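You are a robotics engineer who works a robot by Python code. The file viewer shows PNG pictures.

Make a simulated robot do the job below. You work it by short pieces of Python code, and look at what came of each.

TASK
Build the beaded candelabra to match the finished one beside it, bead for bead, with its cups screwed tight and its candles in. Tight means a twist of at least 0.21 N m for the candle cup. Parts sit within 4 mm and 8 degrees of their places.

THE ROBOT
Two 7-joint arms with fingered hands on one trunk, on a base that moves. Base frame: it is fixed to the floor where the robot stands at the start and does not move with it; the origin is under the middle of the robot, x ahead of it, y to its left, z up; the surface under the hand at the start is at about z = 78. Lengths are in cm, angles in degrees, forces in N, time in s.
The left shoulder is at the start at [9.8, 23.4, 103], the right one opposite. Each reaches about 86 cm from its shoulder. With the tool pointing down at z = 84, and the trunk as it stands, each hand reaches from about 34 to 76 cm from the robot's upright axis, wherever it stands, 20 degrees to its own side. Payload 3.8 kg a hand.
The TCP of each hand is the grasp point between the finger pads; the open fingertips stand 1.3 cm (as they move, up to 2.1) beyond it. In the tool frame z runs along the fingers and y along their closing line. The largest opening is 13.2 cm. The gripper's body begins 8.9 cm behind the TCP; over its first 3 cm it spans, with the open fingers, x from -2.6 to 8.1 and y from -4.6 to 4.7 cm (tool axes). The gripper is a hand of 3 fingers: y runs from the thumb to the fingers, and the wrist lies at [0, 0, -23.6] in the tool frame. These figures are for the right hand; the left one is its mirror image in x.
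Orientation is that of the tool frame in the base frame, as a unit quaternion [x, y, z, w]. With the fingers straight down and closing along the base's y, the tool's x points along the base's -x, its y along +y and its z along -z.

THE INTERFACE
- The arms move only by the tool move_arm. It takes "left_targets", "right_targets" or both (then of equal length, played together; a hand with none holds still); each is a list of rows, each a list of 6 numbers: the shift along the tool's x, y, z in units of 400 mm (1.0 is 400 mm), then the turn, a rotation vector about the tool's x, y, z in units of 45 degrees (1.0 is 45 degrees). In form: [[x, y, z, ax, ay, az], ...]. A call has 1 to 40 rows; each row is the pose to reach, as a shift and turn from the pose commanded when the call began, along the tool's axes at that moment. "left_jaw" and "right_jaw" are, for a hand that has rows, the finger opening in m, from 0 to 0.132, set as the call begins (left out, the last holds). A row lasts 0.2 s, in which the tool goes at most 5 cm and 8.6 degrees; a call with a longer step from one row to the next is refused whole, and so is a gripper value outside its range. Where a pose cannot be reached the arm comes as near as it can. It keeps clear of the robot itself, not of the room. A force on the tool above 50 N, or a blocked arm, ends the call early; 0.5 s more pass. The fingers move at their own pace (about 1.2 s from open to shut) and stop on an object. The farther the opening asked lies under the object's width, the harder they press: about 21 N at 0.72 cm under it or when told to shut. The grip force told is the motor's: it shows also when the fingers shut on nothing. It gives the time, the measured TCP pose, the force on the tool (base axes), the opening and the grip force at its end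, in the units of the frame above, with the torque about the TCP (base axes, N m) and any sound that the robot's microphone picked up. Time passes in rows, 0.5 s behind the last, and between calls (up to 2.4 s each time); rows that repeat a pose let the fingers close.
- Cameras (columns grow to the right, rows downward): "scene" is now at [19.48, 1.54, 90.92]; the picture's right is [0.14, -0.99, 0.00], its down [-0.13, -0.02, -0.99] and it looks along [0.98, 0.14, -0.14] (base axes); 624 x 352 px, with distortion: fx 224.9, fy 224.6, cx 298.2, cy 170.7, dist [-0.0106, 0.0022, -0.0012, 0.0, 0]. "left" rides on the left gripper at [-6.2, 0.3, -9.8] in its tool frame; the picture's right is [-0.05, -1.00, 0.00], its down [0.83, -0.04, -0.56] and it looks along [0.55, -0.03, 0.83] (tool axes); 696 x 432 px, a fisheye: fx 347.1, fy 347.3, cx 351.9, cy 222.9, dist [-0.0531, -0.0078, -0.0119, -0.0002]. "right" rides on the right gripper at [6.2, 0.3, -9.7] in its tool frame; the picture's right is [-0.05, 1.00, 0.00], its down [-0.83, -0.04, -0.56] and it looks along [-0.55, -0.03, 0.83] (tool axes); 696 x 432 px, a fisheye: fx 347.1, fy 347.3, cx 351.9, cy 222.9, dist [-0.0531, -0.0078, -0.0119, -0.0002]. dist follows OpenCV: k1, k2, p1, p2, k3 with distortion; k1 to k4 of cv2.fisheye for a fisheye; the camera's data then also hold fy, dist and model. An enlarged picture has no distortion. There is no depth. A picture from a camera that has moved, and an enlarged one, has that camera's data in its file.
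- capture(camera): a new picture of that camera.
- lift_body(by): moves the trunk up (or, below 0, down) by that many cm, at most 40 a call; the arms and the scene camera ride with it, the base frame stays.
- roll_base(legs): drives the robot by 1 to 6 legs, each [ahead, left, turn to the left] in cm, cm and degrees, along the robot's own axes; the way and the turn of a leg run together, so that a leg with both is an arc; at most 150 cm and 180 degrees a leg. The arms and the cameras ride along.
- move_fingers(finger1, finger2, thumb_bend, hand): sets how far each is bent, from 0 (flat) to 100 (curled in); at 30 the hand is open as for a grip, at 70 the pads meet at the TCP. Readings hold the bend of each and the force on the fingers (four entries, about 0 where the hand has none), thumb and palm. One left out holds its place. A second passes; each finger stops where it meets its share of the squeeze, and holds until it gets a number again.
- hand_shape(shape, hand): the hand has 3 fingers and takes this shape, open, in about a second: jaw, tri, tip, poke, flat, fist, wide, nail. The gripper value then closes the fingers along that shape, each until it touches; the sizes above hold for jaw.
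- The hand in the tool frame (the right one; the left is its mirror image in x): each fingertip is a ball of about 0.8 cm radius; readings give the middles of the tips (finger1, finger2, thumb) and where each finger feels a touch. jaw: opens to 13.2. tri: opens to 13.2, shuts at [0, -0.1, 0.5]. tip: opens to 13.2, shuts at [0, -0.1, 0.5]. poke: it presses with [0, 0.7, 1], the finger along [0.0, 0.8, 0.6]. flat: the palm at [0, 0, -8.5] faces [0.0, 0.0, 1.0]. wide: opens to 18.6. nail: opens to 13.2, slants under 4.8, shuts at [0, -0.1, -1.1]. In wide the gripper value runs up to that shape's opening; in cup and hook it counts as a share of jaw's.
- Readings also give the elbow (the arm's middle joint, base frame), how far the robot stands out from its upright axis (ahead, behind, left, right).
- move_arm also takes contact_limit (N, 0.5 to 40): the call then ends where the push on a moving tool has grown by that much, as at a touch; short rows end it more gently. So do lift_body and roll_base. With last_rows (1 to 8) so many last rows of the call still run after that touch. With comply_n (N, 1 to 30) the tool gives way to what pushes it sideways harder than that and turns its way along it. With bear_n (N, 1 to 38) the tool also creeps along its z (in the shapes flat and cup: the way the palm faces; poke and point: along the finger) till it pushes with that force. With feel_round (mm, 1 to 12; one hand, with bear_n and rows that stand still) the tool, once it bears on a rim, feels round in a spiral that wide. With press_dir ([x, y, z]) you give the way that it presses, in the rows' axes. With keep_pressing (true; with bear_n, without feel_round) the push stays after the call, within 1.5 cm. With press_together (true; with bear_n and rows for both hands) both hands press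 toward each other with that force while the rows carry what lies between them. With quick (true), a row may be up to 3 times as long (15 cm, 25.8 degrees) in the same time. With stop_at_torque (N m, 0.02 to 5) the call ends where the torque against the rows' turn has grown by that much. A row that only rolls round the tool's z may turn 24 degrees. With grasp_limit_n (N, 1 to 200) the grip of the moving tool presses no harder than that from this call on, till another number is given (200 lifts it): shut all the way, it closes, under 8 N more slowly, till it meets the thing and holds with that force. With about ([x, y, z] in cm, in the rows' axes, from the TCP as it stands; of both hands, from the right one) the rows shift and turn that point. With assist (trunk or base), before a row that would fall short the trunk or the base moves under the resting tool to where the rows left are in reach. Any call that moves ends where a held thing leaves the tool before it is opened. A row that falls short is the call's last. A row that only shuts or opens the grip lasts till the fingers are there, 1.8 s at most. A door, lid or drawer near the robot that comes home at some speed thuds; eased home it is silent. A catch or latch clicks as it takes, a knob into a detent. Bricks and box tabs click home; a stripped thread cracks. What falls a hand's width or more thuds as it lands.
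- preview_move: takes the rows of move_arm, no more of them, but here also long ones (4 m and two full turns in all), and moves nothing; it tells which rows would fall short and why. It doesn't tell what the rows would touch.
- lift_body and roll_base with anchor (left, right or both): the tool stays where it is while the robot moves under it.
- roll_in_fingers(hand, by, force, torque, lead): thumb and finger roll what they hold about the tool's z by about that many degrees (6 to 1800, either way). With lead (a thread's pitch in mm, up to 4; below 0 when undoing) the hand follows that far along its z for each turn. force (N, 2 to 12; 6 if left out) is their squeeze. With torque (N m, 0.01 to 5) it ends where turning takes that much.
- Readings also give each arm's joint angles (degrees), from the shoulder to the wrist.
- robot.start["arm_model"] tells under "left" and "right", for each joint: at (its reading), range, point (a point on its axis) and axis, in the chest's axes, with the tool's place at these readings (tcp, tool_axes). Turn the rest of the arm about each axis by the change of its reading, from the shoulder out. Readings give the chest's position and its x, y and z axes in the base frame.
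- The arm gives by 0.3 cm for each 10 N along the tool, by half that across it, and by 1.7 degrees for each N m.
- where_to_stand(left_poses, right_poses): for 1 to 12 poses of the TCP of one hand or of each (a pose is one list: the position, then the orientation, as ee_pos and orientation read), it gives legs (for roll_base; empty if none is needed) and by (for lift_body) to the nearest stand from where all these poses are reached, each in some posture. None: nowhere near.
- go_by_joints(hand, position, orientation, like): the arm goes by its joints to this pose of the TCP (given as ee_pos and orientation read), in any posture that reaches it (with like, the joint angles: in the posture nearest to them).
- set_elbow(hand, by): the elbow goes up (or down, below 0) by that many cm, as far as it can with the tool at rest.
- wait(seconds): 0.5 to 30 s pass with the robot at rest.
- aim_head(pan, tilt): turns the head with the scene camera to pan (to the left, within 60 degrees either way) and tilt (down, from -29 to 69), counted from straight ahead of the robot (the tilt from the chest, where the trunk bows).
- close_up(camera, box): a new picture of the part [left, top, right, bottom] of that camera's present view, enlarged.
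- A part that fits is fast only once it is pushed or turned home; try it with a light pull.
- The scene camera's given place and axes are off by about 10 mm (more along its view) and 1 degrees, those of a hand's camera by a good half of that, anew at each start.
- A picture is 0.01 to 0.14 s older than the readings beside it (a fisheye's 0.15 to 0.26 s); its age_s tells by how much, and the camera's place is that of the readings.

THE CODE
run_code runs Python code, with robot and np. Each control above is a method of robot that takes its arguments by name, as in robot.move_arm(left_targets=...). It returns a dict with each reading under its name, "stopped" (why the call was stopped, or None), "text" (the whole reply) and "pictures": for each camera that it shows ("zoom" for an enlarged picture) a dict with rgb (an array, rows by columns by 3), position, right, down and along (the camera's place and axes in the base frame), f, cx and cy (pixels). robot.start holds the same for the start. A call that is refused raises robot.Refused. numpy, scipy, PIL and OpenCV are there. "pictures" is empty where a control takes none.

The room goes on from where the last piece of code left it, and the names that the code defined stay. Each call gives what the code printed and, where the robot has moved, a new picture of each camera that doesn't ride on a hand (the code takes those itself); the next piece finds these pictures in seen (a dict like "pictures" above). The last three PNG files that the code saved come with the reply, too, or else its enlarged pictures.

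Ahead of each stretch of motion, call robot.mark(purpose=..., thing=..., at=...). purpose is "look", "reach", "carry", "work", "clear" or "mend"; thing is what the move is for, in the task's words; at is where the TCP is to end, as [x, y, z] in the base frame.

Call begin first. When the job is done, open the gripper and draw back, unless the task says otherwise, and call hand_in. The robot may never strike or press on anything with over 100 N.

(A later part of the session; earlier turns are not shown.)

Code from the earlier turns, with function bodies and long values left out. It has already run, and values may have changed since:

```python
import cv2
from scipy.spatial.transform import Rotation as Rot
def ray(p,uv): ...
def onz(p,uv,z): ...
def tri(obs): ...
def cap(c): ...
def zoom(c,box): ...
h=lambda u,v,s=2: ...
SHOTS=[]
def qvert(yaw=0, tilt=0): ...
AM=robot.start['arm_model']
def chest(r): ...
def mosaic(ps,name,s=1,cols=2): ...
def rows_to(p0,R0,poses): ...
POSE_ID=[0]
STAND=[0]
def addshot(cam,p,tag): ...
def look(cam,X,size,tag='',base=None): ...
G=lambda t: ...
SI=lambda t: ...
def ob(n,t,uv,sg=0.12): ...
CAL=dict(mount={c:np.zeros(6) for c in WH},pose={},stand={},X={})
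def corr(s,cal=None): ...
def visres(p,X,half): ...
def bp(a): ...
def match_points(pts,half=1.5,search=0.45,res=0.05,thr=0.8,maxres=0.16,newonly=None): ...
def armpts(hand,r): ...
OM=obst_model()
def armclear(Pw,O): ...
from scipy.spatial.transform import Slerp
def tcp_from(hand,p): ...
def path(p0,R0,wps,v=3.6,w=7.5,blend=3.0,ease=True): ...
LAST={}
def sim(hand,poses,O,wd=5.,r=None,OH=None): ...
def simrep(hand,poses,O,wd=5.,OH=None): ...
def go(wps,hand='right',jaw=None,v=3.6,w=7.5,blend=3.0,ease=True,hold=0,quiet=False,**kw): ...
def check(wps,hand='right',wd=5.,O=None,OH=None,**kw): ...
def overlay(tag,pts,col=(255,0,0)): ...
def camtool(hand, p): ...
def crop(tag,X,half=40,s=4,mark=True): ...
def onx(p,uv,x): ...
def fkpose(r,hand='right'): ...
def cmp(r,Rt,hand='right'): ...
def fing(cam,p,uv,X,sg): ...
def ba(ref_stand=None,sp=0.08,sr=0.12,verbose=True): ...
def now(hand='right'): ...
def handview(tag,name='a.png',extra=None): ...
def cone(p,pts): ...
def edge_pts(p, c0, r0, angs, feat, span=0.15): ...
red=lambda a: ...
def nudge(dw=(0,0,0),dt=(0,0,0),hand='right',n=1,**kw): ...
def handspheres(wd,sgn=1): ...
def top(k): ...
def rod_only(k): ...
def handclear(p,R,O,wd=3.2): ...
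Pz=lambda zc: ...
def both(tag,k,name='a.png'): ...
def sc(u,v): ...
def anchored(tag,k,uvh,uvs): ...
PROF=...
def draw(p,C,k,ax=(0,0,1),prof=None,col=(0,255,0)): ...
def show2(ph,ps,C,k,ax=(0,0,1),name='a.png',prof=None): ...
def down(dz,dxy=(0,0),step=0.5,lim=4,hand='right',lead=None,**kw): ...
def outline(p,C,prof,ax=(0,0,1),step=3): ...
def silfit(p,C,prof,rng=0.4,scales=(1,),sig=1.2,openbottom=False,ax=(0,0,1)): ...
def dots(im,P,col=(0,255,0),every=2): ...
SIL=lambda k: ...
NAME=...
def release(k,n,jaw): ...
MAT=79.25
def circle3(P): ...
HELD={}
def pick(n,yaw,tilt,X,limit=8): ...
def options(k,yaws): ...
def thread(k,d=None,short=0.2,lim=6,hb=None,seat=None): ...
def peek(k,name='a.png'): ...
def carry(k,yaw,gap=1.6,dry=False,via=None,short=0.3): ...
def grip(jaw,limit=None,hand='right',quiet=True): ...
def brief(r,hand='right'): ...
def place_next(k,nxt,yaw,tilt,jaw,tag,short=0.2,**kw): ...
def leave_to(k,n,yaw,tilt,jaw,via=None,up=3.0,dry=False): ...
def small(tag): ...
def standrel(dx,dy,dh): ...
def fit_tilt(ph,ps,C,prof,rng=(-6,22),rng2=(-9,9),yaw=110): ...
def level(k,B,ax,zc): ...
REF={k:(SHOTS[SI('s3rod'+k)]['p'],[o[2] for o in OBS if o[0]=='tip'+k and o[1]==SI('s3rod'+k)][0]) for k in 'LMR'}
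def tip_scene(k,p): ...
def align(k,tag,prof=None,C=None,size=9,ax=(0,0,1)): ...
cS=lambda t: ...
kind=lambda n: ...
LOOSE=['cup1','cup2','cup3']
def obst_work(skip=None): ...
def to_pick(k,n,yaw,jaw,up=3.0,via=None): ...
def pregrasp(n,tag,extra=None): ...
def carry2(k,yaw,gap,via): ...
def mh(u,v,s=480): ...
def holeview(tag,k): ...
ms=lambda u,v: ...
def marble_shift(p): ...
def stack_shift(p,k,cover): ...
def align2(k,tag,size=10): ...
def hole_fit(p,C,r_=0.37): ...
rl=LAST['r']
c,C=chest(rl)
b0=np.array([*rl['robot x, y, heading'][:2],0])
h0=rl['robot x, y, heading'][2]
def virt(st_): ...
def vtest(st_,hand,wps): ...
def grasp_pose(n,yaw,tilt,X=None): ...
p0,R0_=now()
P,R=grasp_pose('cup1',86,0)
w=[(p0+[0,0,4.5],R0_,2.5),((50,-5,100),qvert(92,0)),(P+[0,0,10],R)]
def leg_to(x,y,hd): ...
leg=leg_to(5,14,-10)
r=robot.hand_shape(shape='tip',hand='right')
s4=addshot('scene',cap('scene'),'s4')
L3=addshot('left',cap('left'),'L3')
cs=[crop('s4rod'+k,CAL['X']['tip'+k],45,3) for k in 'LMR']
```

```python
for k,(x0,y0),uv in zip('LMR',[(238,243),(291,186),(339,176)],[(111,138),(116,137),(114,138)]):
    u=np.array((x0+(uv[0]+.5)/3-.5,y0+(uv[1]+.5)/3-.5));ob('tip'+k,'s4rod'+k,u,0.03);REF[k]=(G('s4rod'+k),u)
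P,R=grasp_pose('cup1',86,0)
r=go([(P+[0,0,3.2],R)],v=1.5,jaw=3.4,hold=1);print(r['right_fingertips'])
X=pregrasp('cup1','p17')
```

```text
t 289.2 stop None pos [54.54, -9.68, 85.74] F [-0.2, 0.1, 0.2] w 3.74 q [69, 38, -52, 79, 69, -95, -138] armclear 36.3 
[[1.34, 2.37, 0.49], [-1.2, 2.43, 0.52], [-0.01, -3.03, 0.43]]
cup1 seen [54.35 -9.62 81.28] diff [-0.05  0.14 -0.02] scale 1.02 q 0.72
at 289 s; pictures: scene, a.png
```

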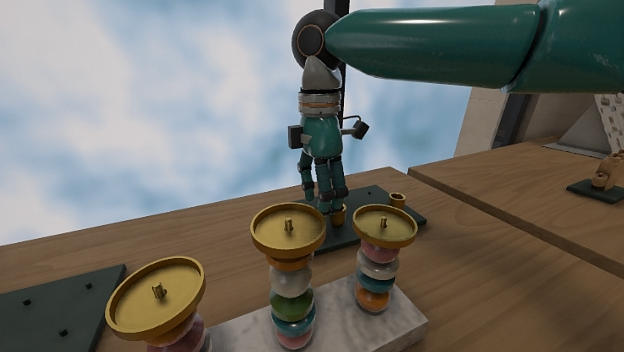

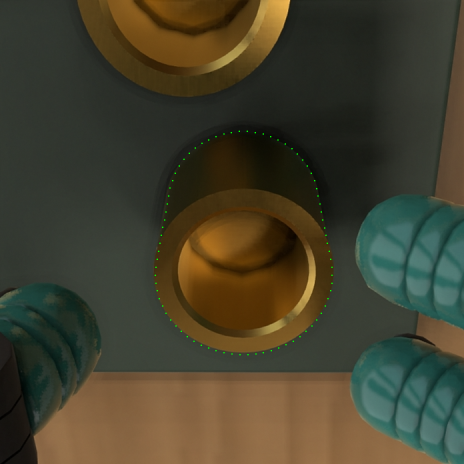

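```python
def grasp_pose(n,yaw,tilt,X=None):
    R=qvert(yaw,tilt);X=CAL['X'][n] if X is None else X
    return np.array([X[0],X[1],MAT+2.85])-R.apply([0.05,0.0,0.5]),R
PROF['cup']=[(1.02,-2.05),(1.48,-1.15),(1.48,2.05)]
r=pick('cup1',86,0,X);print(r['right_fingertips'])
def inhand_cup():
    z=zoom('right',[265,105,445,300]);q=camtool('right',z);C=HELD['off']+[0,0,-2.05]
    uv,s,q_,P=silfit(q,C,[(1.48,0)],0.5,np.arange(0.95,1.06,0.005));d_=ray(q,uv)[0];top_=q['position']+d_*np.linalg.norm(C-q['position'])/s
    print('cup rim in tool frame',top_,'at nominal height',onz(q,uv,C[2])[0],round(s,3),round(float(q_),2));return dots(z['rgb'].copy(),P)
mosaic([cv2.resize(inhand_cup(),(464,464),interpolation=cv2.INTER_AREA)],'a.png',cols=1)
```

```text
at [0.04 0.25 0.05] None [0.1, 0.0, 0.1, 0.0, 0.0, 0.1]
grip w 2.28 ff [0.0, 1.2, 0.0, 0.0, 0.9, 0.0] touch [None, [-0.65, 1.04, 0.62], [0.18, -1.48, 0.37]] off [ 0.22 -0.    1.42]
[[1.1, 2.14, 0.52], [-1.2, 1.5, 0.59], [-0.03, -2.29, 0.42]]
cup rim in tool frame [ 0.28  0.02 -0.8 ] at nominal height [ 0.17  0.01 -0.63] 1.015 0.83
at 292 s; pictures: scene, a.png
```

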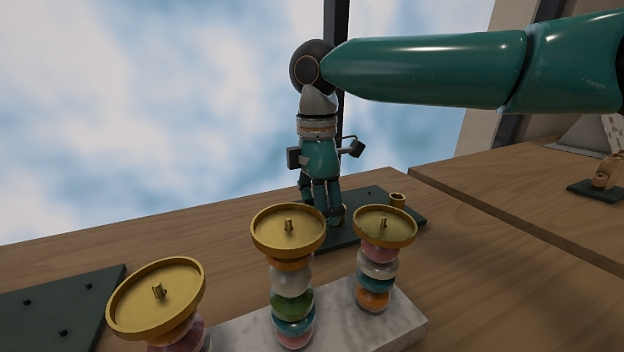

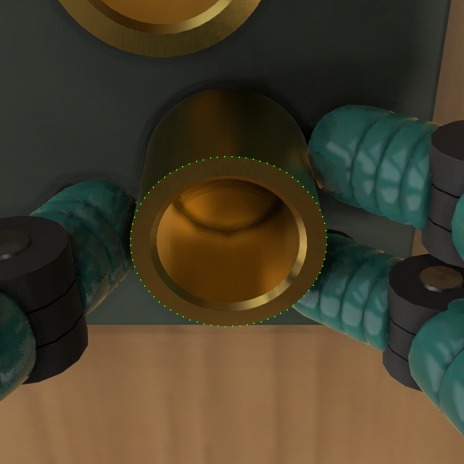

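```python
LOOSE.remove('cup1');HELD['off']=np.array([0.15,0.03,1.38]);BIAS=dict(L=np.array([0.05,0.12,0]),M=np.array([0.05,0.12,0]),R=np.array([0.05,0.12,0]))
r=carry2('L',128,1.3,(50,5,99))
if r:
    print(r['right_fingertips'],r['right_finger forces'],r["right joints allow a turn about the tool's z of"]);inhand_cup();d=align2('L','h17',9)
```

```text
sim rows 16 err 0.00 arm 13.8 hand 2.1 q [  80.   22.  -56.  106.   77. -108. -134.] elbow [ 34.4 -16.4 110.3]
preview: every row is in reach
t 294.9 stop None pos [40.41, 11.54, 97.78] F [-0.6, -0.6, -0.5] w 2.19 q [92, 28, -65, 106, 88, -98, -132] armclear 15.2 {'right_touch': [[1.0, 1.42, 0.51], [-0.69, 1.16, 0.53], [0.13, -1.39, 0.39]]}
[[1.18, 1.98, 0.5], [-1.16, 1.5, 0.45], [-0.03, -2.03, 0.38]] [4.0, 2.8, 0.0, 0.0, 6.4, 0.0] [300.0, -40.0]
cup rim in tool frame [ 0.43  0.09 -0.97] at nominal height [ 0.26  0.08 -0.67] 1.035 0.82
marble [-0.11  0.1 ] 5 stack [ 0.05 -0.01] 0.48 232
tip [-5.1 -0.2] 0.81 [-4.6  0.1] 0.63  fit q 0.62 s 0.99  fit q 0.42 s 0.96
offset [ 0.13 -0.04  3.26] expected [0.18 0.07 3.24] res [[3.4, -5.7], [-4.6, 0.1]]
at 295 s; pictures: scene, a.png
```

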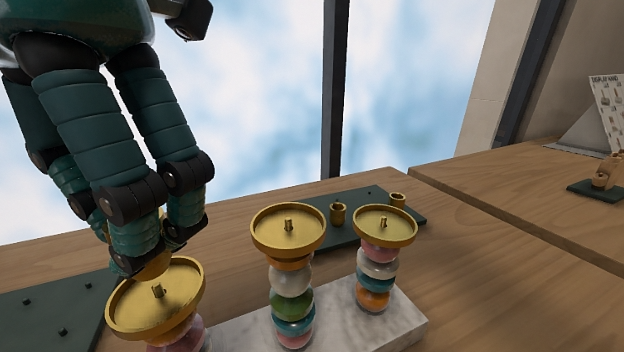

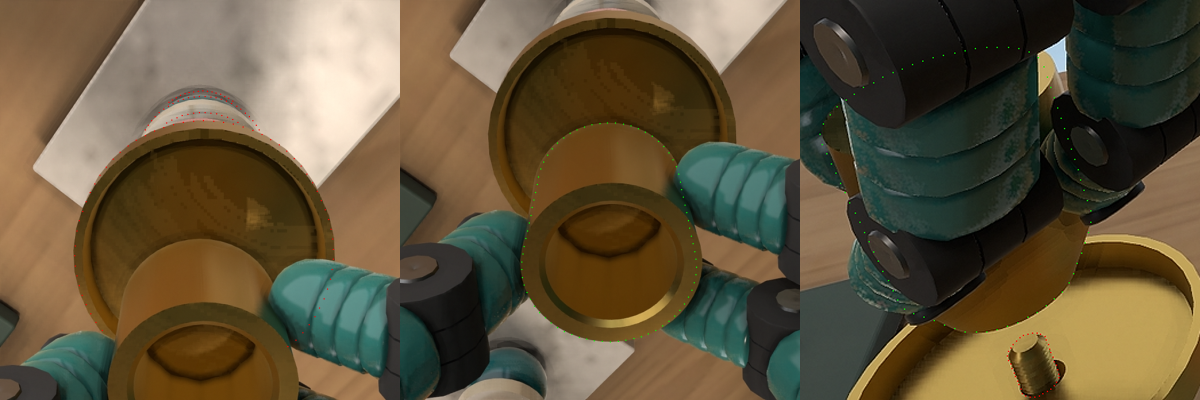

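```python
def rimfit(p,C,r_,sc_=np.arange(0.96,1.045,0.005),rng=0.45):
    uv,s,q_,P=silfit(p,C,[(r_,0)],rng,sc_,sig=1.0);return uv,s,q_,P
PANOFF={}
ims=[]
for k in'LMR':
    T=CAL['X']['tip'+k];p=corr(SHOTS[SI('s4rod'+k)]);d_=ray(p,REF[k][1])[0];v=T-p['position'];sh=v-(v@d_)*d_
    z=look('scene',T,9,'s4pan'+k) if k!='L' else None;p2=corr(SHOTS[-1]) if z else cS('s4')
    ut=tip_scene(k,p2)[0] if z else None
    if z: d_=ray(p2,ut)[0];v=T-p2['position'];p2['position']=p2['position']+v-(v@d_)*d_
    else: p2['position']=p2['position']+sh
    C=np.r_[T[:2],top(k)+0.6];uv,s,q_,P=silfit(p2,C,PROF['pan'],0.3,np.arange(0.98,1.04,0.01));print(k,'pan centre from tip',onz(p2,uv,C[2])[0]-T,round(s,2),round(float(q_),2))
    p['position']=p['position']+sh;ims.append(crop('s4rod'+k,T-[0,0,.5],100,2,mark=False)[0])
T=CAL['X']['tipL'];b=G('h17');z=look('right',T,8,'h17p',b);p=corr(SHOTS[-1]);uv,s,q_,P=rimfit(p,np.r_[T[:2],top('L')+1.2],2.88);print('pan rim in hand view',onz(p,uv,top('L')+1.2)[0]-T,s,q_)
a,Ra=tcp_from('right',b);print('cup axis in same frame',a+Ra.apply([0.34,0.085,3.3])-T)
mosaic(ims,'a.png',cols=3)
```

```text
L pan centre from tip [-0.19 -0.06 -0.79] 0.99 0.82
M pan centre from tip [-0.08  0.01 -0.86] 1.01 0.8
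R pan centre from tip [-0.2   0.13 -0.78] 1.02 0.87
pan rim in hand view [ 0.04 -0.01 -0.19] 0.995 0.6186745877810406
cup axis in same frame [ 0.17 -0.1   1.39]
at 295 s; pictures: a.png
```

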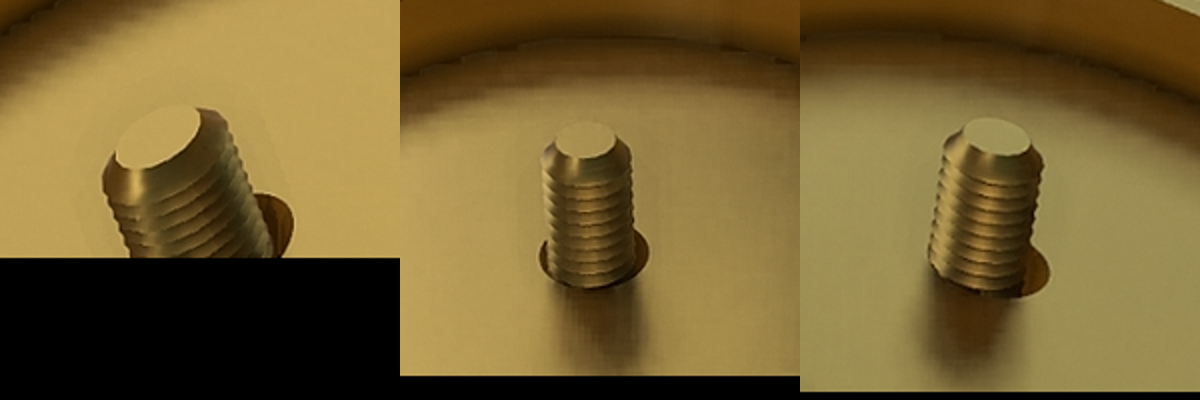

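```python
p0,R0_=now();HELD['off']=np.array([0.34,0.085,1.23]);z_start=p0[2]
r=down(1.8,(-0.14,0.13),step=0.2,lim=2.5,lead=0.6)
def cupview(tag,k):
    T=CAL['X']['tip'+k];p0,R0_=now();z=look('right',T+[0,0,2],8,tag+'z');zs=look('scene',T+[0,0,1],7,tag+'sz')
    print('cup bottom over tip (by hand pose) %.2f'%(p0[2]-HELD['off'][2]-2.05-T[2]))
    mosaic([cv2.resize(z['rgb'],(480,480),interpolation=cv2.INTER_AREA),cv2.resize(zs['rgb'][:,137:487],(480,480),interpolation=cv2.INTER_CUBIC)],'a.png')
cupview('c1','L');inhand_cup();
```

```text
t 297.6 stop stopped in row 9 (right hand): the force on the tool changed by as much as was asked; the  pos [40.06, 11.77, 95.95] F [0.2, 2.8, -2.5] w 2.2 q [90, 27, -66, 106, 86, -97, -132] armclear 14.0 {'right_touch': [[0.92, 1.31, 0.54], [-0.74, 1.07, 0.53], [0.08, -1.38, 0.38]]}
   went [-0.28  0.22 -1.9 ] ff [3.5, 2.9, 0.0, 0.0, 7.1, 0.1]
cup bottom over tip (by hand pose) -0.60
cup rim in tool frame [ 0.32  0.04 -0.83] at nominal height [ 0.32  0.04 -0.82] 1.0 0.82
at 298 s; pictures: scene, a.png
```

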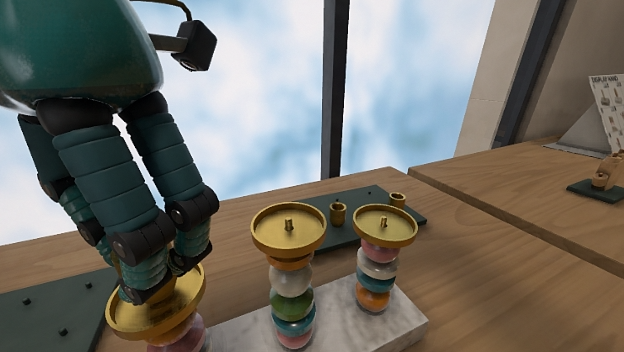

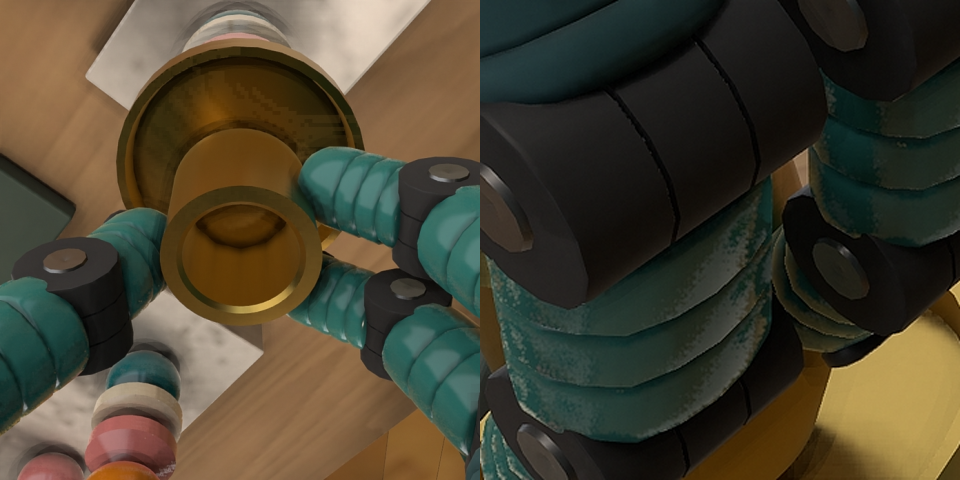

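```python
robot.mark(purpose='work',thing='candle cup on the left rod',at=LAST['r']['right_ee_pos'])
z0=LAST['r']['right_ee_pos']
r=robot.move_arm(right_targets=[[0]*6]*4,bear_n=3,comply_n=1.5);POSE_ID[0]+=1;brief(r);print(np.array(r['right_ee_pos'])-z0,r['right_torque'],r['right_orientation']);print(r['text'][-200:])
cupview('c2','L');inhand_cup();
```

```text
t 298.5 stop None pos [40.04, 11.7, 95.85] F [0.5, 0.6, 3.7] w 2.2 q [90, 27, -66, 106, 86, -97, -132] armclear 14.0 {'right_mean force': [-0.23, 1.1, 1.59], 'right_touch': [[0.96, 1.4, 0.52], [-0.62, 1.1, 0.53], [-0.01, -1.41, 0.41]]}
[-0.02 -0.07 -0.1 ] [0.02, 0.03, -0.02] [0.899, -0.439, 0.001, -0.001]

stands out: [53.2, 28.0, 56.1, 32.6]
chest position: [3.97, 14.57, 117.81]
chest axes: [[0.9724, -0.1736, -0.1561], [0.1757, 0.9844, -0.0001], [0.1537, -0.0274, 0.9877]]
head pan, tilt: [-16.0, 24.1]
cup bottom over tip (by hand pose) -0.60
cup rim in tool frame [ 0.32  0.03 -0.9 ] at nominal height [ 0.27  0.03 -0.82] 1.005 0.81
at 299 s; pictures: scene, a.png
```

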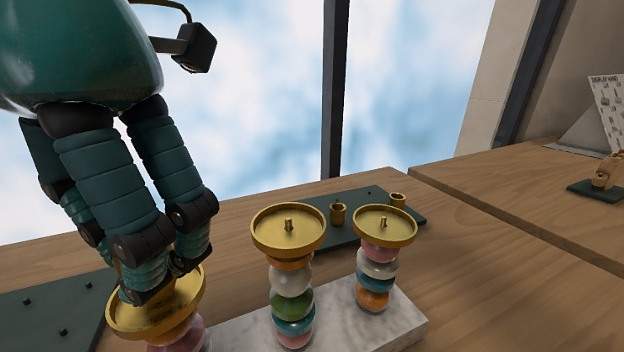

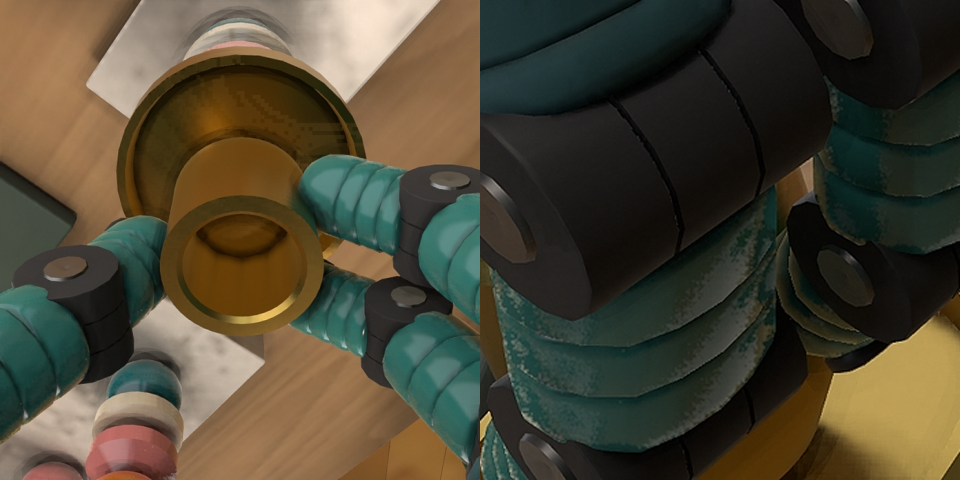

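```python
def turn(deg,about,step=18,**kw):
    n=int(np.ceil(abs(deg)/step));rows=[[0,0,0,0,0,float(deg*(i+1)/n/45)] for i in range(n)];q0=LAST['r']['right_joint angles'][6];p0=np.array(LAST['r']['right_ee_pos']);R0_=Rot.from_quat(LAST['r']['right_orientation'])
    if about is not None: kw['about']=[float(x) for x in about]
    r=robot.move_arm(right_targets=rows,**kw);POSE_ID[0]+=1;brief(r)
    print('   turned %.0f'%(r['right_joint angles'][6]-q0),'dz %.2f'%(r['right_ee_pos'][2]-p0[2]),'torque',r['right_torque'],'ff',r['right_finger forces'],r["right joints allow a turn about the tool's z of"]);return r
try: r=turn(285,(0.3,0.05,0),bear_n=2.5,stop_at_torque=0.12)
except robot.Refused as e: print('refused',e)
cupview('c3','L');inhand_cup();
```

```text
t 302.2 stop None pos [39.83, 11.43, 95.85] F [0.1, -0.1, 0.6] w 2.25 q [79, 21, -54, 107, 76, -111, 152] armclear 14.1 {'right_touch': [[1.0, 1.5, 0.41], [-0.7, 0.98, 0.47], [0.12, -1.38, 0.43]]}
   turned 283 dz 0.00 torque [0.0, -0.03, 0.01] ff [4.8, 2.8, 0.0, 0.1, 6.5, 0.0] [20.0, -320.0]
cup bottom over tip (by hand pose) -0.67
cup rim in tool frame [ 0.36  0.08 -0.94] at nominal height [ 0.29  0.08 -0.82] 1.01 0.78
at 302 s; pictures: scene, a.png
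```

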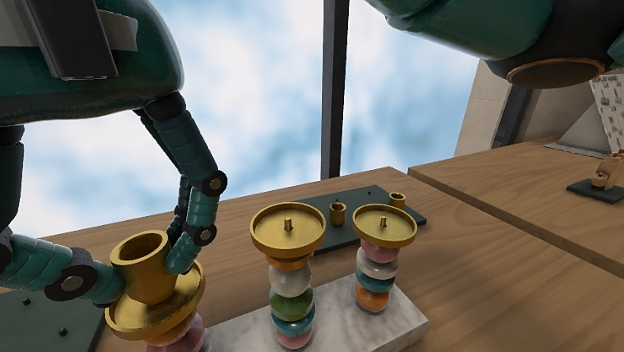

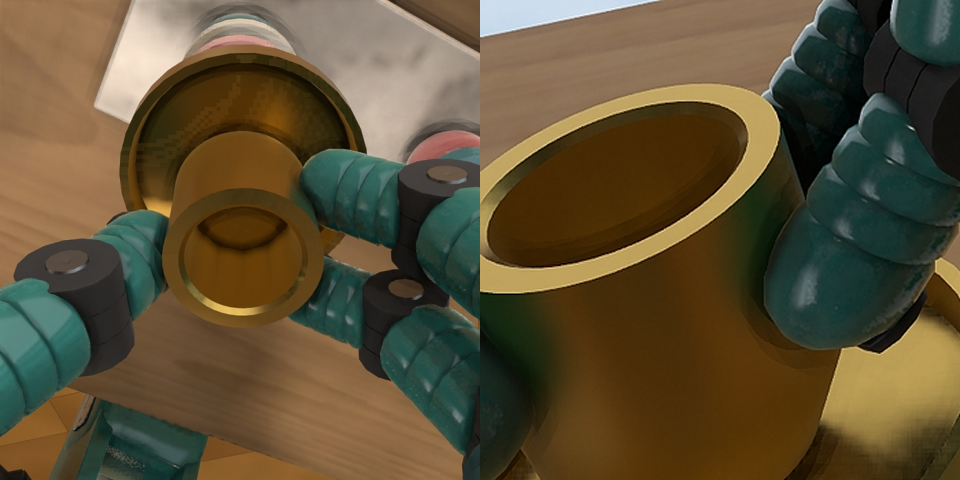

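```python
def cup_centre():
    z=zoom('right',[265,105,445,300]);q=camtool('right',z);C=HELD['off']+[0,0,-2.05]
    uv,s,q_,P=silfit(q,C,[(1.48,0)],0.55,np.arange(0.96,1.05,0.005));d_=ray(q,uv)[0];return q['position']+d_*np.linalg.norm(C-q['position'])/s,onz(q,uv,C[2])[0],q_
def unwind(deg,shift=(0,0,0)):
    s=[float(x)/40 for x in shift];n=int(np.ceil(deg/23))
    rows=[[0]*6,s+[0,0,0]]+[s+[0,0,-float(deg*(i+1)/n/45)] for i in range(n)]
    r=robot.move_arm(right_targets=rows,right_jaw=0.034);POSE_ID[0]+=1;LAST['r']=r;print('unwound',r['stopped'],r['right_ee_pos'],r['right_joint angles'][6],r['right_width'],r.get('right_touch'),r["right joints allow a turn about the tool's z of"]);return r
r=unwind(300,(0.32,0.08,0.05));HELD['off']=np.array([0,0,1.15])
print(cup_centre())
cupview('c4','L')
```

```text
unwound None [40.33, 11.51, 95.77] -147.1 3.48 None [320.0, -20.0]
(array([-0.06,  0.03, -1.01]), array([-0.14,  0.02, -0.9 ]), np.float64(0.7142641070151383))
cup bottom over tip (by hand pose) -0.67
at 307 s; pictures: scene, a.png
```

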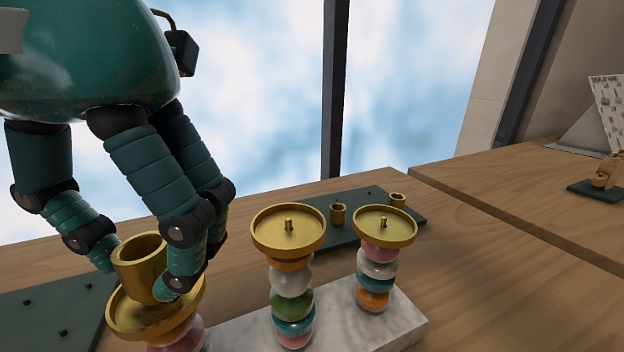

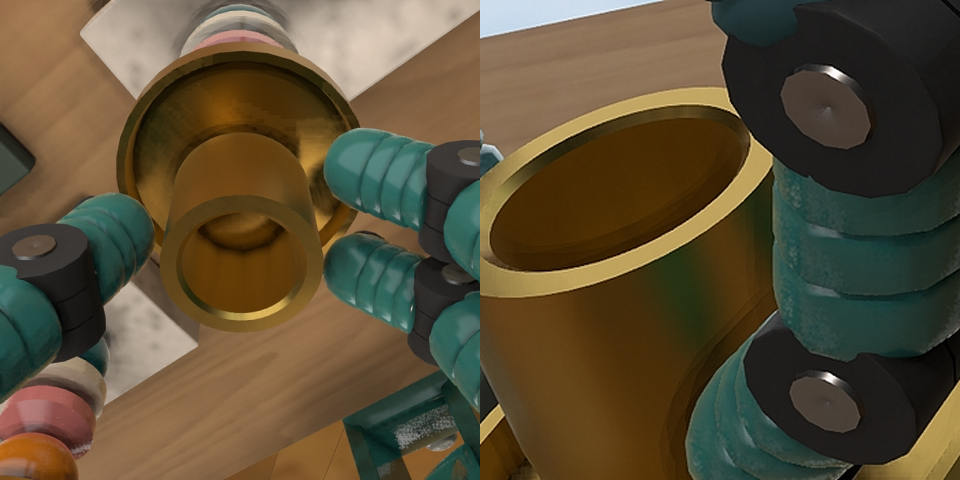

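```python
def close_on(limit):
    r=robot.move_arm(right_targets=[[0]*6]*2,right_jaw=0.0,grasp_limit_n=limit);POSE_ID[0]+=1;LAST['r']=r;t=r.get('right_touch');c=circle3(t) if t and all(x is not None for x in t) else None
    print('closed w',r['right_width'],'ff',r['right_finger forces'],'centre',c,'F',r['right_force'],'T',r['right_torque']);return c
c=close_on(8)
r=turn(305,(0.0,0.04,0),bear_n=2,stop_at_torque=0.1)
cupview('c5','L');print(cup_centre())
```

```text
closed w 2.3 ff [2.2, 1.3, 0.0, 0.1, 3.9, 0.0] centre [-0.09 -0.    0.49] F [0.1, -0.5, 0.3] T [0.0, 0.0, 0.0]
t 311.9 stop None pos [40.23, 11.54, 95.53] F [0.7, -0.2, 0.6] w 2.24 q [83, 24, -58, 106, 80, -106, 157] armclear 14.0 {'right_touch': [[0.77, 1.27, 0.6], [-0.7, 1.28, 0.43], [-0.03, -1.46, 0.38]]}
   turned 304 dz -0.22 torque [-0.01, 0.0, 0.0] ff [5.2, 3.5, 0.0, 0.0, 7.7, 0.0] [10.0, -330.0]
cup bottom over tip (by hand pose) -0.96
(array([-0.07,  0.03, -1.08]), array([-0.18,  0.02, -0.9 ]), np.float64(0.7709031583169079))
at 312 s; pictures: scene, a.png
```

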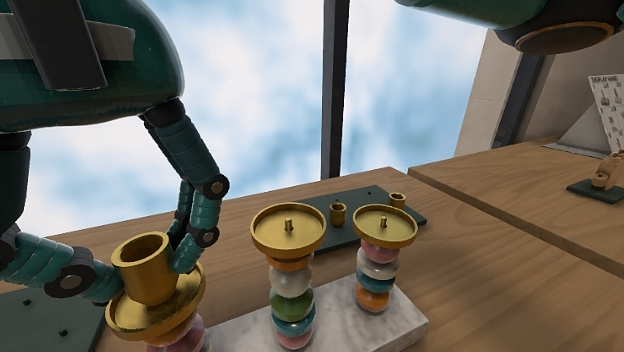

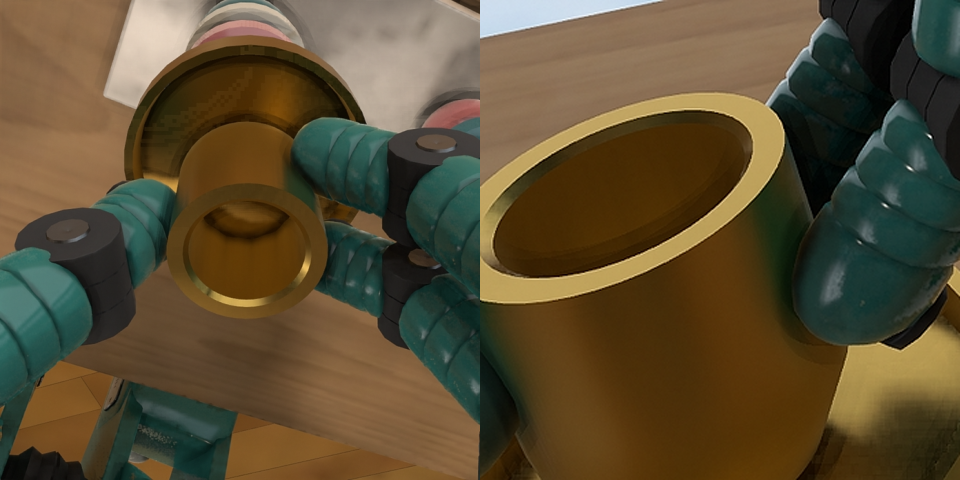

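```python
def cup_height(k,tag):
    T=CAL['X']['tip'+k];z=look('scene',T+[0,0,1.5],10,tag);p=corr(SHOTS[-1]);C=np.r_[T[:2],top(k)+4.75]
    uv,s,q_,P=silfit(p,C,[(1.48,0)],0.4,(0.99,1,1.01),sig=0.9);Cp=np.r_[T[:2],top(k)+1.2];uv2,s2,q2,P2=silfit(p,Cp,[(2.87,0)],0.4,(0.99,1,1.01),sig=0.9)
    def zof(uv):
        d_=ray(p,uv)[0];t=((T[:2]-p['position'][:2])@d_[:2])/(d_[:2]@d_[:2]);return p['position'][2]+t*d_[2]
    print('cup top z %.2f pan rim z %.2f diff %.2f'%(zof(uv),zof(uv2),zof(uv)-zof(uv2)),round(float(q_),2),round(float(q2),2));return dots(dots(p['rgb'].copy(),P),P2,(255,0,0))
im0=cup_height('L','ch1')
r=unwind(300,(-0.08,0.02,-0.1));c=close_on(8)
r=turn(300,(0.0,0.03,0),bear_n=2,stop_at_torque=0.1)
mosaic([im0,cup_height('L','ch2')],'a.png')
```

```text
cup top z 96.54 pan rim z 92.91 diff 3.62 0.83 0.24
unwound None [40.06, 11.28, 95.57] -141.7 3.41 None [310.0, -30.0]
closed w 2.28 ff [1.7, 1.5, 0.1, 0.0, 2.3, 0.1] centre [ 0.22 -0.17  0.5 ] F [-1.1, -0.2, -0.5] T [0.0, 0.02, 0.0]
t 321.4 stop None pos [40.23, 11.35, 95.43] F [3.4, -1.7, 1.6] w 2.23 q [83, 24, -59, 107, 80, -105, 157] armclear 14.0 {'right_touch': [[0.82, 1.09, 0.51], [-0.76, 1.09, 0.57], [0.03, -1.52, 0.39]]}
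   turned 299 dz -0.19 torque [-0.05, 0.01, 0.06] ff [5.3, 4.0, 0.1, 0.1, 6.2, 0.0] [10.0, -330.0]
cup top z 96.45 pan rim z 92.93 diff 3.52 0.83 0.22
at 321 s; pictures: scene, a.png
```

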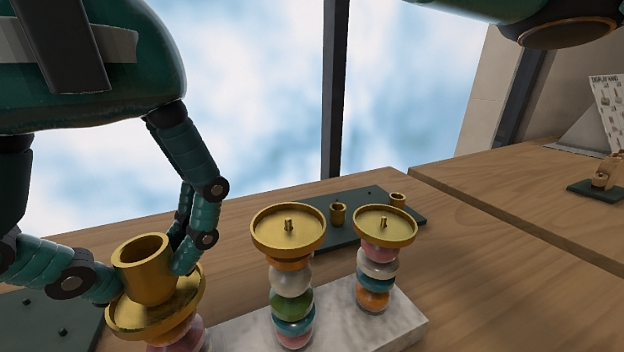

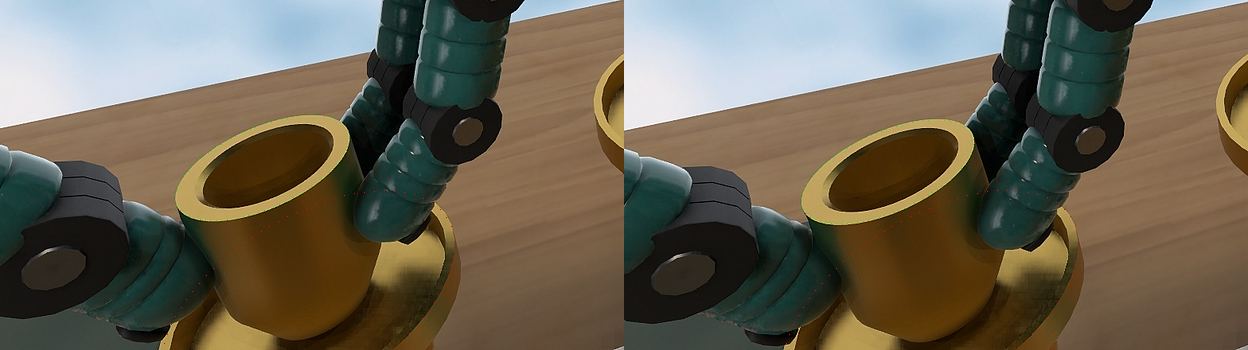

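```python
r=unwind(184,(0.0,-0.1,-0.1));a_,b_,q_=cup_centre();print(a_,b_,q_)
if np.hypot(*a_[:2])>0.09: r=nudge(dt=(a_[0],a_[1],0));print(cup_centre())
c=close_on(16)
r=turn(160,(0.0,0.0,0),step=5,stop_at_torque=0.26)
print(r['text'][-250:])
mosaic([cup_height('L','ch3')],'a.png',cols=1)
```

```text
unwound None [40.15, 11.4, 95.45] -25.8 3.33 None [200.0, -140.0]
[-0.21 -0.14 -1.04] [-0.31 -0.15 -0.9 ] 0.748108129598418
t 325.6 stop None pos [40.33, 11.42, 95.48] F [0.9, -0.5, 0.8] w 3.33 q [92, 28, -69, 106, 87, -94, -26] armclear 13.9 
(array([ 0.02, -0.08, -1.09]), array([-0.1 , -0.09, -0.9 ]), np.float64(0.7639364018428301))
closed w 2.13 ff [5.6, 4.6, 0.0, 0.1, 10.3, 0.1] centre [0.03 0.02 0.5 ] F [0.0, -0.3, -0.5] T [0.0, 0.0, -0.03]
t 333.7 stop None pos [40.23, 11.31, 95.44] F [-3.5, -1.0, -0.2] w 2.18 q [89, 27, -66, 106, 85, -98, 134] armclear 13.9 {'right_touch': [[0.89, 1.24, 0.49], [-0.81, 1.08, 0.59], [-0.01, -1.5, 0.34]]}
   turned 160 dz 0.01 torque [-0.02, 0.01, 0.06] ff [8.0, 7.6, 0.0, 0.0, 14.7, 0.1] [40.0, -300.0]
7.5, 0.7]
robot x, y, heading: [4.97, 13.99, -10.0]
stands out: [53.2, 28.0, 56.1, 32.7]
chest position: [3.95, 14.54, 117.81]
chest axes: [[0.9724, -0.1735, -0.1559], [0.1757, 0.9845, 0.0002], [0.1534, -0.0276, 0.9878]]
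head pan, tilt: [-16.0, 24.1]
cup top z 96.41 pan rim z 92.92 diff 3.49 0.84 0.24
at 334 s; pictures: scene, a.png
```

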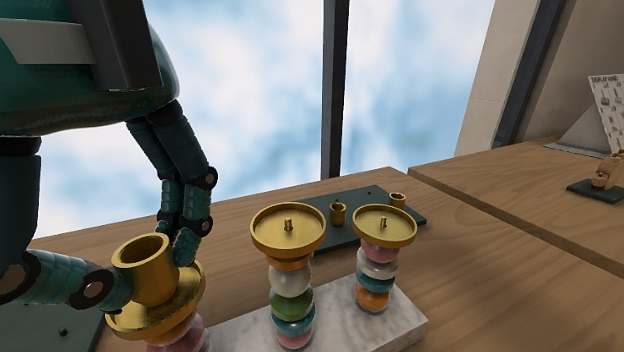

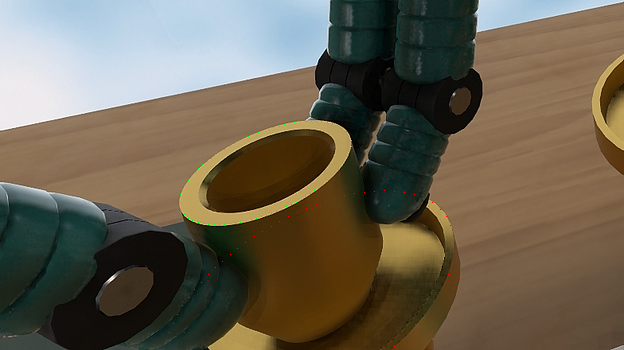

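```python
HELD['off']=np.array([0,0,1.0])
def recentre():
    a_,b_,q_=cup_centre();m=(a_+b_)/2;print('centre',a_,b_)
    if np.hypot(*m[:2])>0.13:
        r=robot.move_arm(right_targets=[[float(m[0]/40),float(m[1]/40),0,0,0,0]]);POSE_ID[0]+=1;LAST['r']=r
r=unwind(276,(0,0,0));recentre()
c=close_on(14)
r=turn(300,(0.0,0.0,0),step=9,stop_at_torque=0.2)
print(r['text'][-120:])
mosaic([cup_height('L','ch4')],'a.png',cols=1)
```

```text
unwound None [40.44, 11.38, 95.39] -142.3 3.38 None [310.0, -30.0]
centre [-0.09  0.04 -1.04] [-0.08  0.04 -1.05]
closed w 2.18 ff [5.8, 6.1, 0.1, 0.0, 12.8, 0.1] centre [-0.1   0.07  0.45] F [1.4, 0.3, -0.4] T [-0.03, 0.03, -0.03]
t 346.7 stop None pos [40.32, 11.63, 95.39] F [-0.2, 0.2, -1.3] w 2.13 q [88, 27, -65, 106, 84, -98, 158] armclear 13.9 {'right_touch': [[0.84, 1.2, 0.56], [-0.81, 1.31, 0.49], [-0.09, -1.37, 0.44]]}
   turned 300 dz 0.05 torque [0.01, 0.0, 0.0] ff [7.4, 5.6, 0.0, 0.0, 11.7, 0.1] [10.0, -330.0]
chest axes: [[0.9723, -0.1735, -0.1567], [0.1757, 0.9844, 0.0], [0.1542, -0.0275, 0.9876]]
head pan, tilt: [-16.0, 24.1]
cup top z 96.32 pan rim z 93.04 diff 3.28 0.82 0.26
at 347 s; pictures: scene, a.png
```

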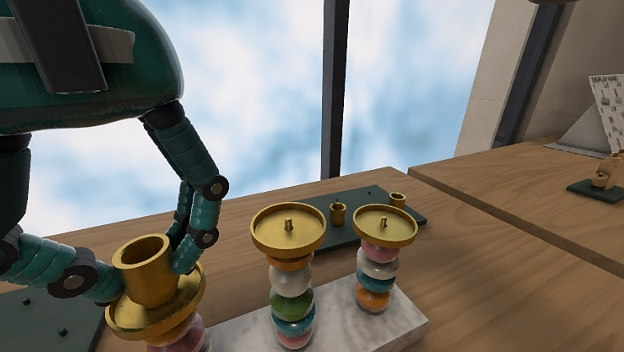

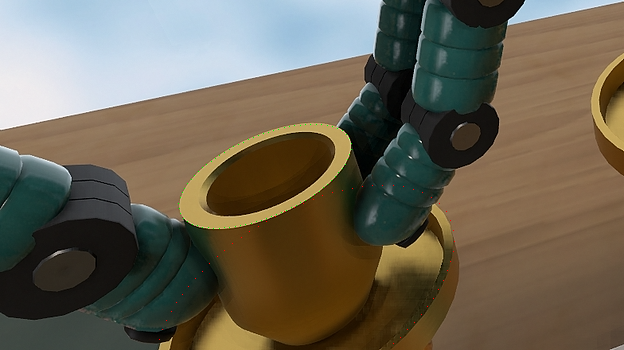

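```python
p=cS('z2');ax_=np.array([35.3,27.1])
for nm,uv,r_ in(('cup top',h(712,494),1.48),('pan top',h(712,622),2.87),('pan band bottom',h(712,655),2.87),('candle top',h(700,42),0)):
    d_=ray(p,uv)[0];hd_=np.linalg.norm(d_[:2]);D_=np.linalg.norm(ax_-p['position'][:2])-r_;print(nm,round(p['position'][2]+D_/hd_*d_[2],2))
def stroke(limit=12,step=14,tq=0.18,un=299):
    r=unwind(un,(0,0,0.06));recentre();close_on(limit)
    room=r["right joints allow a turn about the tool's z of"][0]
    return turn(min(room-8,305),(0.0,0.0,0),step=step,stop_at_torque=tq)
r=stroke()
mosaic([cup_height('L','ch5')],'a.png',cols=1)
```

```text
cup top 96.41
pan top 93.01
pan band bottom 92.18
candle top 109.34
unwound None [40.41, 11.41, 95.42] -141.2 3.3 None [310.0, -30.0]
centre [-0.07  0.07 -0.88] [ 0.04  0.08 -1.05]
closed w 2.12 ff [6.2, 5.7, 0.1, 0.0, 11.8, 0.1] centre [-0.07  0.05  0.44] F [0.2, -0.4, 0.8] T [-0.03, -0.02, 0.02]
t 357.3 stop stopped in row 15 (right hand): the torque grew by the amount asked; the commanded pose is pos [40.23, 11.36, 95.39] F [-0.5, -1.4, 0.2] w 2.08 q [90, 28, -67, 106, 86, -96, 46] armclear 14.0 {'right_touch': [[0.93, 1.22, 0.54], [-0.89, 1.24, 0.37], [-0.03, -1.44, 0.41]]}
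   turned 187 dz 0.02 torque [0.01, 0.03, 0.01] ff [7.7, 5.3, 0.0, 0.0, 11.9, 0.1] [130.0, -210.0]
cup top z 96.28 pan rim z 92.95 diff 3.33 0.55 0.33
at 357 s; pictures: scene, a.png
```

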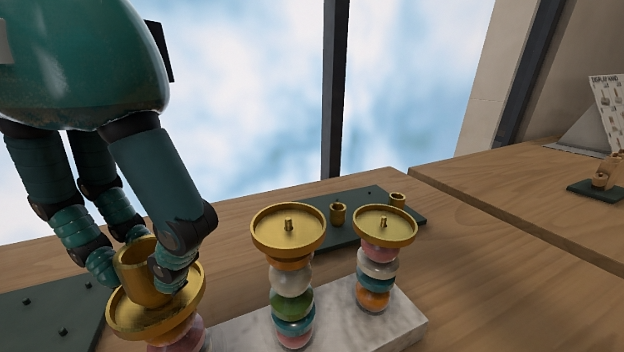

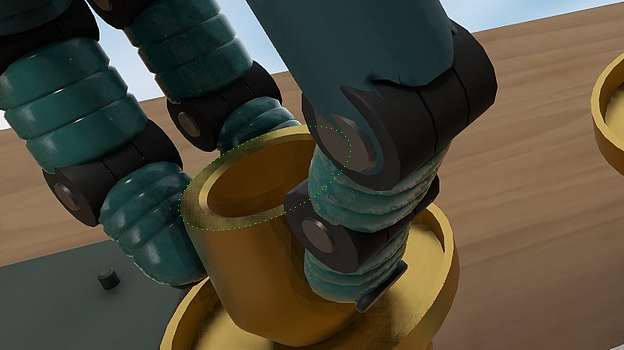

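```python
close_on(22)
r=turn(75,(0.0,0.0,0),step=2.5,stop_at_torque=0.30);print(r['text'][-330:]);print(r['stopped'])
```

```text
closed w 2.06 ff [11.0, 9.5, 0.0, 0.0, 19.7, 0.0] centre [-0.07  0.06  0.44] F [-1.4, -1.3, 0.4] T [0.02, -0.03, 0.0]
t 367.2 stop stopped in row 27 (right hand): the torque grew by the amount asked; the commanded pose is pos [40.19, 11.5, 95.27] F [-0.8, 0.4, 0.3] w 2.03 q [88, 27, -65, 106, 84, -98, 110] armclear 13.9 {'right_touch': [[0.94, 1.21, 0.49], [-0.89, 1.23, 0.51], [0.06, -1.45, 0.43]]}
   turned 64 dz -0.11 torque [0.02, -0.04, 0.17] ff [13.4, 9.6, 0.1, 0.0, 21.0, 0.1] [60.0, -280.0]
: [4.98, 13.99, -10.0]
stands out: [53.2, 28.0, 56.1, 32.6]
chest position: [3.91, 14.48, 117.87]
chest axes: [[0.9723, -0.1735, -0.1566], [0.1757, 0.9844, 0.0], [0.1541, -0.0275, 0.9877]]
head pan, tilt: [-16.0, 24.1]
stopped in row 27 (right hand): the torque grew by the amount asked; the commanded pose is now the measured one
stopped in row 27 (right hand): the torque grew by the amount asked; the commanded pose is now the measured one
at 367 s; pictures: scene
```

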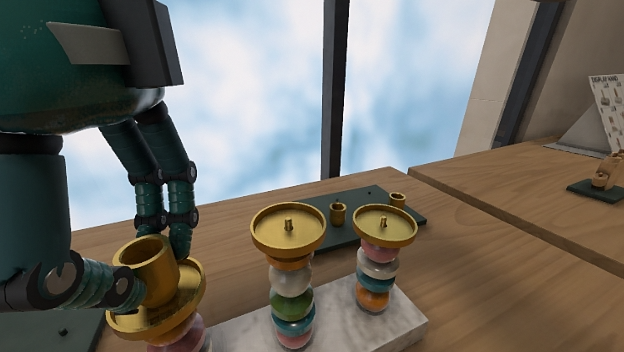

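```python
def probe(deg,guard):
    n=int(np.ceil(deg/1.5));rows=[[0,0,0,0,0,float(deg*(i+1)/n/45)] for i in range(n)];q0=LAST['r']['right_joint angles'][6]
    r=robot.move_arm(right_targets=rows,stop_at_torque=guard);POSE_ID[0]+=1;LAST['r']=r
    print('probe',str(r['stopped'])[:40],'turned %.1f'%(r['right_joint angles'][6]-q0),'torque',r['right_torque'],'F',r['right_force'],r['right_touch'],[k for k in r if 'sound' in k or 'hear' in k]);return r
r=probe(6,0.22)
```

```text
probe None turned 5.5 torque [0.01, -0.05, 0.36] F [-1.2, 1.6, 0.4] [[0.93, 1.2, 0.56], [-0.91, 1.3, 0.53], [0.1, -1.46, 0.36]] []
at 369 s; pictures: scene
```

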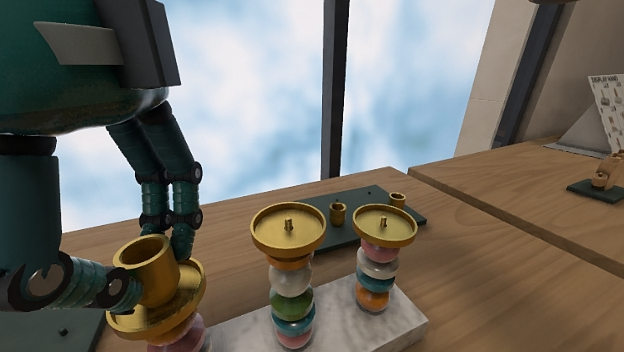

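```python
release('L','cup1',3.4)
def to_cup(k,n,yaw,via):
    p0,R0_=now();P,R=grasp_pose(n,yaw,0);mid=Slerp([0,1],Rot.from_quat([R0_.as_quat(),R.as_quat()]))(0.6)
    w=[(p0+[0,0,4.5],R0_,2.0),(via,mid),(P+[0,0,8],R),(P+[0,0,3.2],R,2.2)]
    o=check(w,OH=np.r_[OM,obst_work(k)],wd=3.4)
    if min(x[1] for x in o)<2.3 or min(x[2] for x in o)<0.5 or max(x[0] for x in o)>1.0: print('NOT RUN');return None
    robot.mark(purpose='reach',thing=NAME[n],at=[float(x) for x in P]);return go(w)
r=to_cup('L','cup2',-30,(51,4,99.5))
if r:
    im=cup_height('L','ch6');X=pregrasp('cup2','p18',[cv2.resize(im[:,137:487],(464,464),interpolation=cv2.INTER_CUBIC)])
```

```text
sim rows 20 err 0.00 arm 14.1 hand 1.4 q [ 76.  47. -66.  78.  80. -85. -25.] elbow [ 29.  -29.1 112.6]
preview: every row is in reach
t 374.1 stop None pos [54.57, -14.5, 85.86] F [-0.7, -0.3, 1.3] w 3.29 q [76, 47, -67, 78, 81, -85, -24] armclear 40.5 
cup top z 96.28 pan rim z 92.95 diff 3.32 0.8 0.38
cup2 seen [ 54.63 -14.23  81.35] diff [-0.12  0.05  0.05] scale 0.98 q 0.72
at 374 s; pictures: scene, a.png
```

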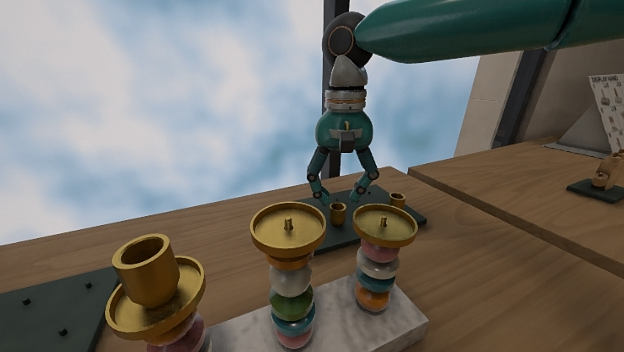

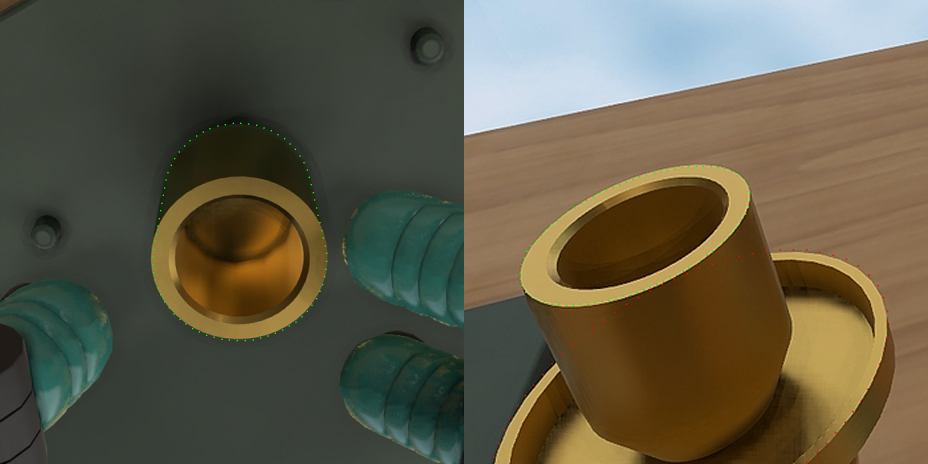

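```python
def pick_cup(n,yaw,X):
    P,R=grasp_pose(n,yaw,0,X);r=go([(P,R)],v=1.5,blend=2,quiet=True);p0,_=now();HELD.update(n=n,tilt=0,off=np.array([0,0,p0[2]-MAT-2.05]));recentre()
    c=close_on(8);LOOSE.remove(n)
    if c is not None: HELD['off'][:2]=c[:2]
pick_cup('cup2',-30,X)
r=carry2('R',105,1.3,(49,-11,98))
if r:
    print(r['right_joint angles'],r["right joints allow a turn about the tool's z of"]);c=circle3(r['right_touch']);print('touch centre',c,cup_centre());d=align2('R','h18',9)
```

```text
centre [ 0.1   0.1  -0.94] [-0.03  0.09 -0.73]
closed w 2.12 ff [3.4, 2.3, 0.0, 0.1, 6.1, 0.0] centre [0.18 0.19 0.45] F [-0.1, -0.8, 0.1] T [-0.01, 0.02, 0.02]
sim rows 26 err 0.00 arm 30.7 hand 5.0 q [  80.   60.  -63.  122.   89.  -93. -127.] elbow [ 25.3 -33.9 117.7]
preview: every row is in reach
t 381.8 stop None pos [39.05, -7.1, 97.91] F [0.2, 0.0, -1.2] w 2.0 q [81, 60, -60, 122, 92, -96, -126] armclear 31.5 {'right_touch': [[0.75, 1.49, 0.66], [-0.78, 1.41, 0.45], [0.15, -1.32, 0.39]]}
[81.4, 60.1, -59.6, 121.6, 92.4, -95.5, -126.2] [300.0, -40.0]
touch centre [0.06 0.17 0.48] (array([ 0.18,  0.18, -1.  ]), array([ 0.01,  0.18, -0.73]), np.float64(0.8111404056221861))
marble None 0 stack [ 0.01 -0.1 ] 0.67 237
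tip [-4.7  0.4] 0.92 [-4.7  0.1] 0.62  fit q 0.58 s 0.98  fit q 0.64 s 0.98
offset [0.11 0.37 3.57] expected [0.16 0.22 3.39] res [[3.8, -1.9], [-2.1, -0.8]]
at 382 s; pictures: scene, a.png
```

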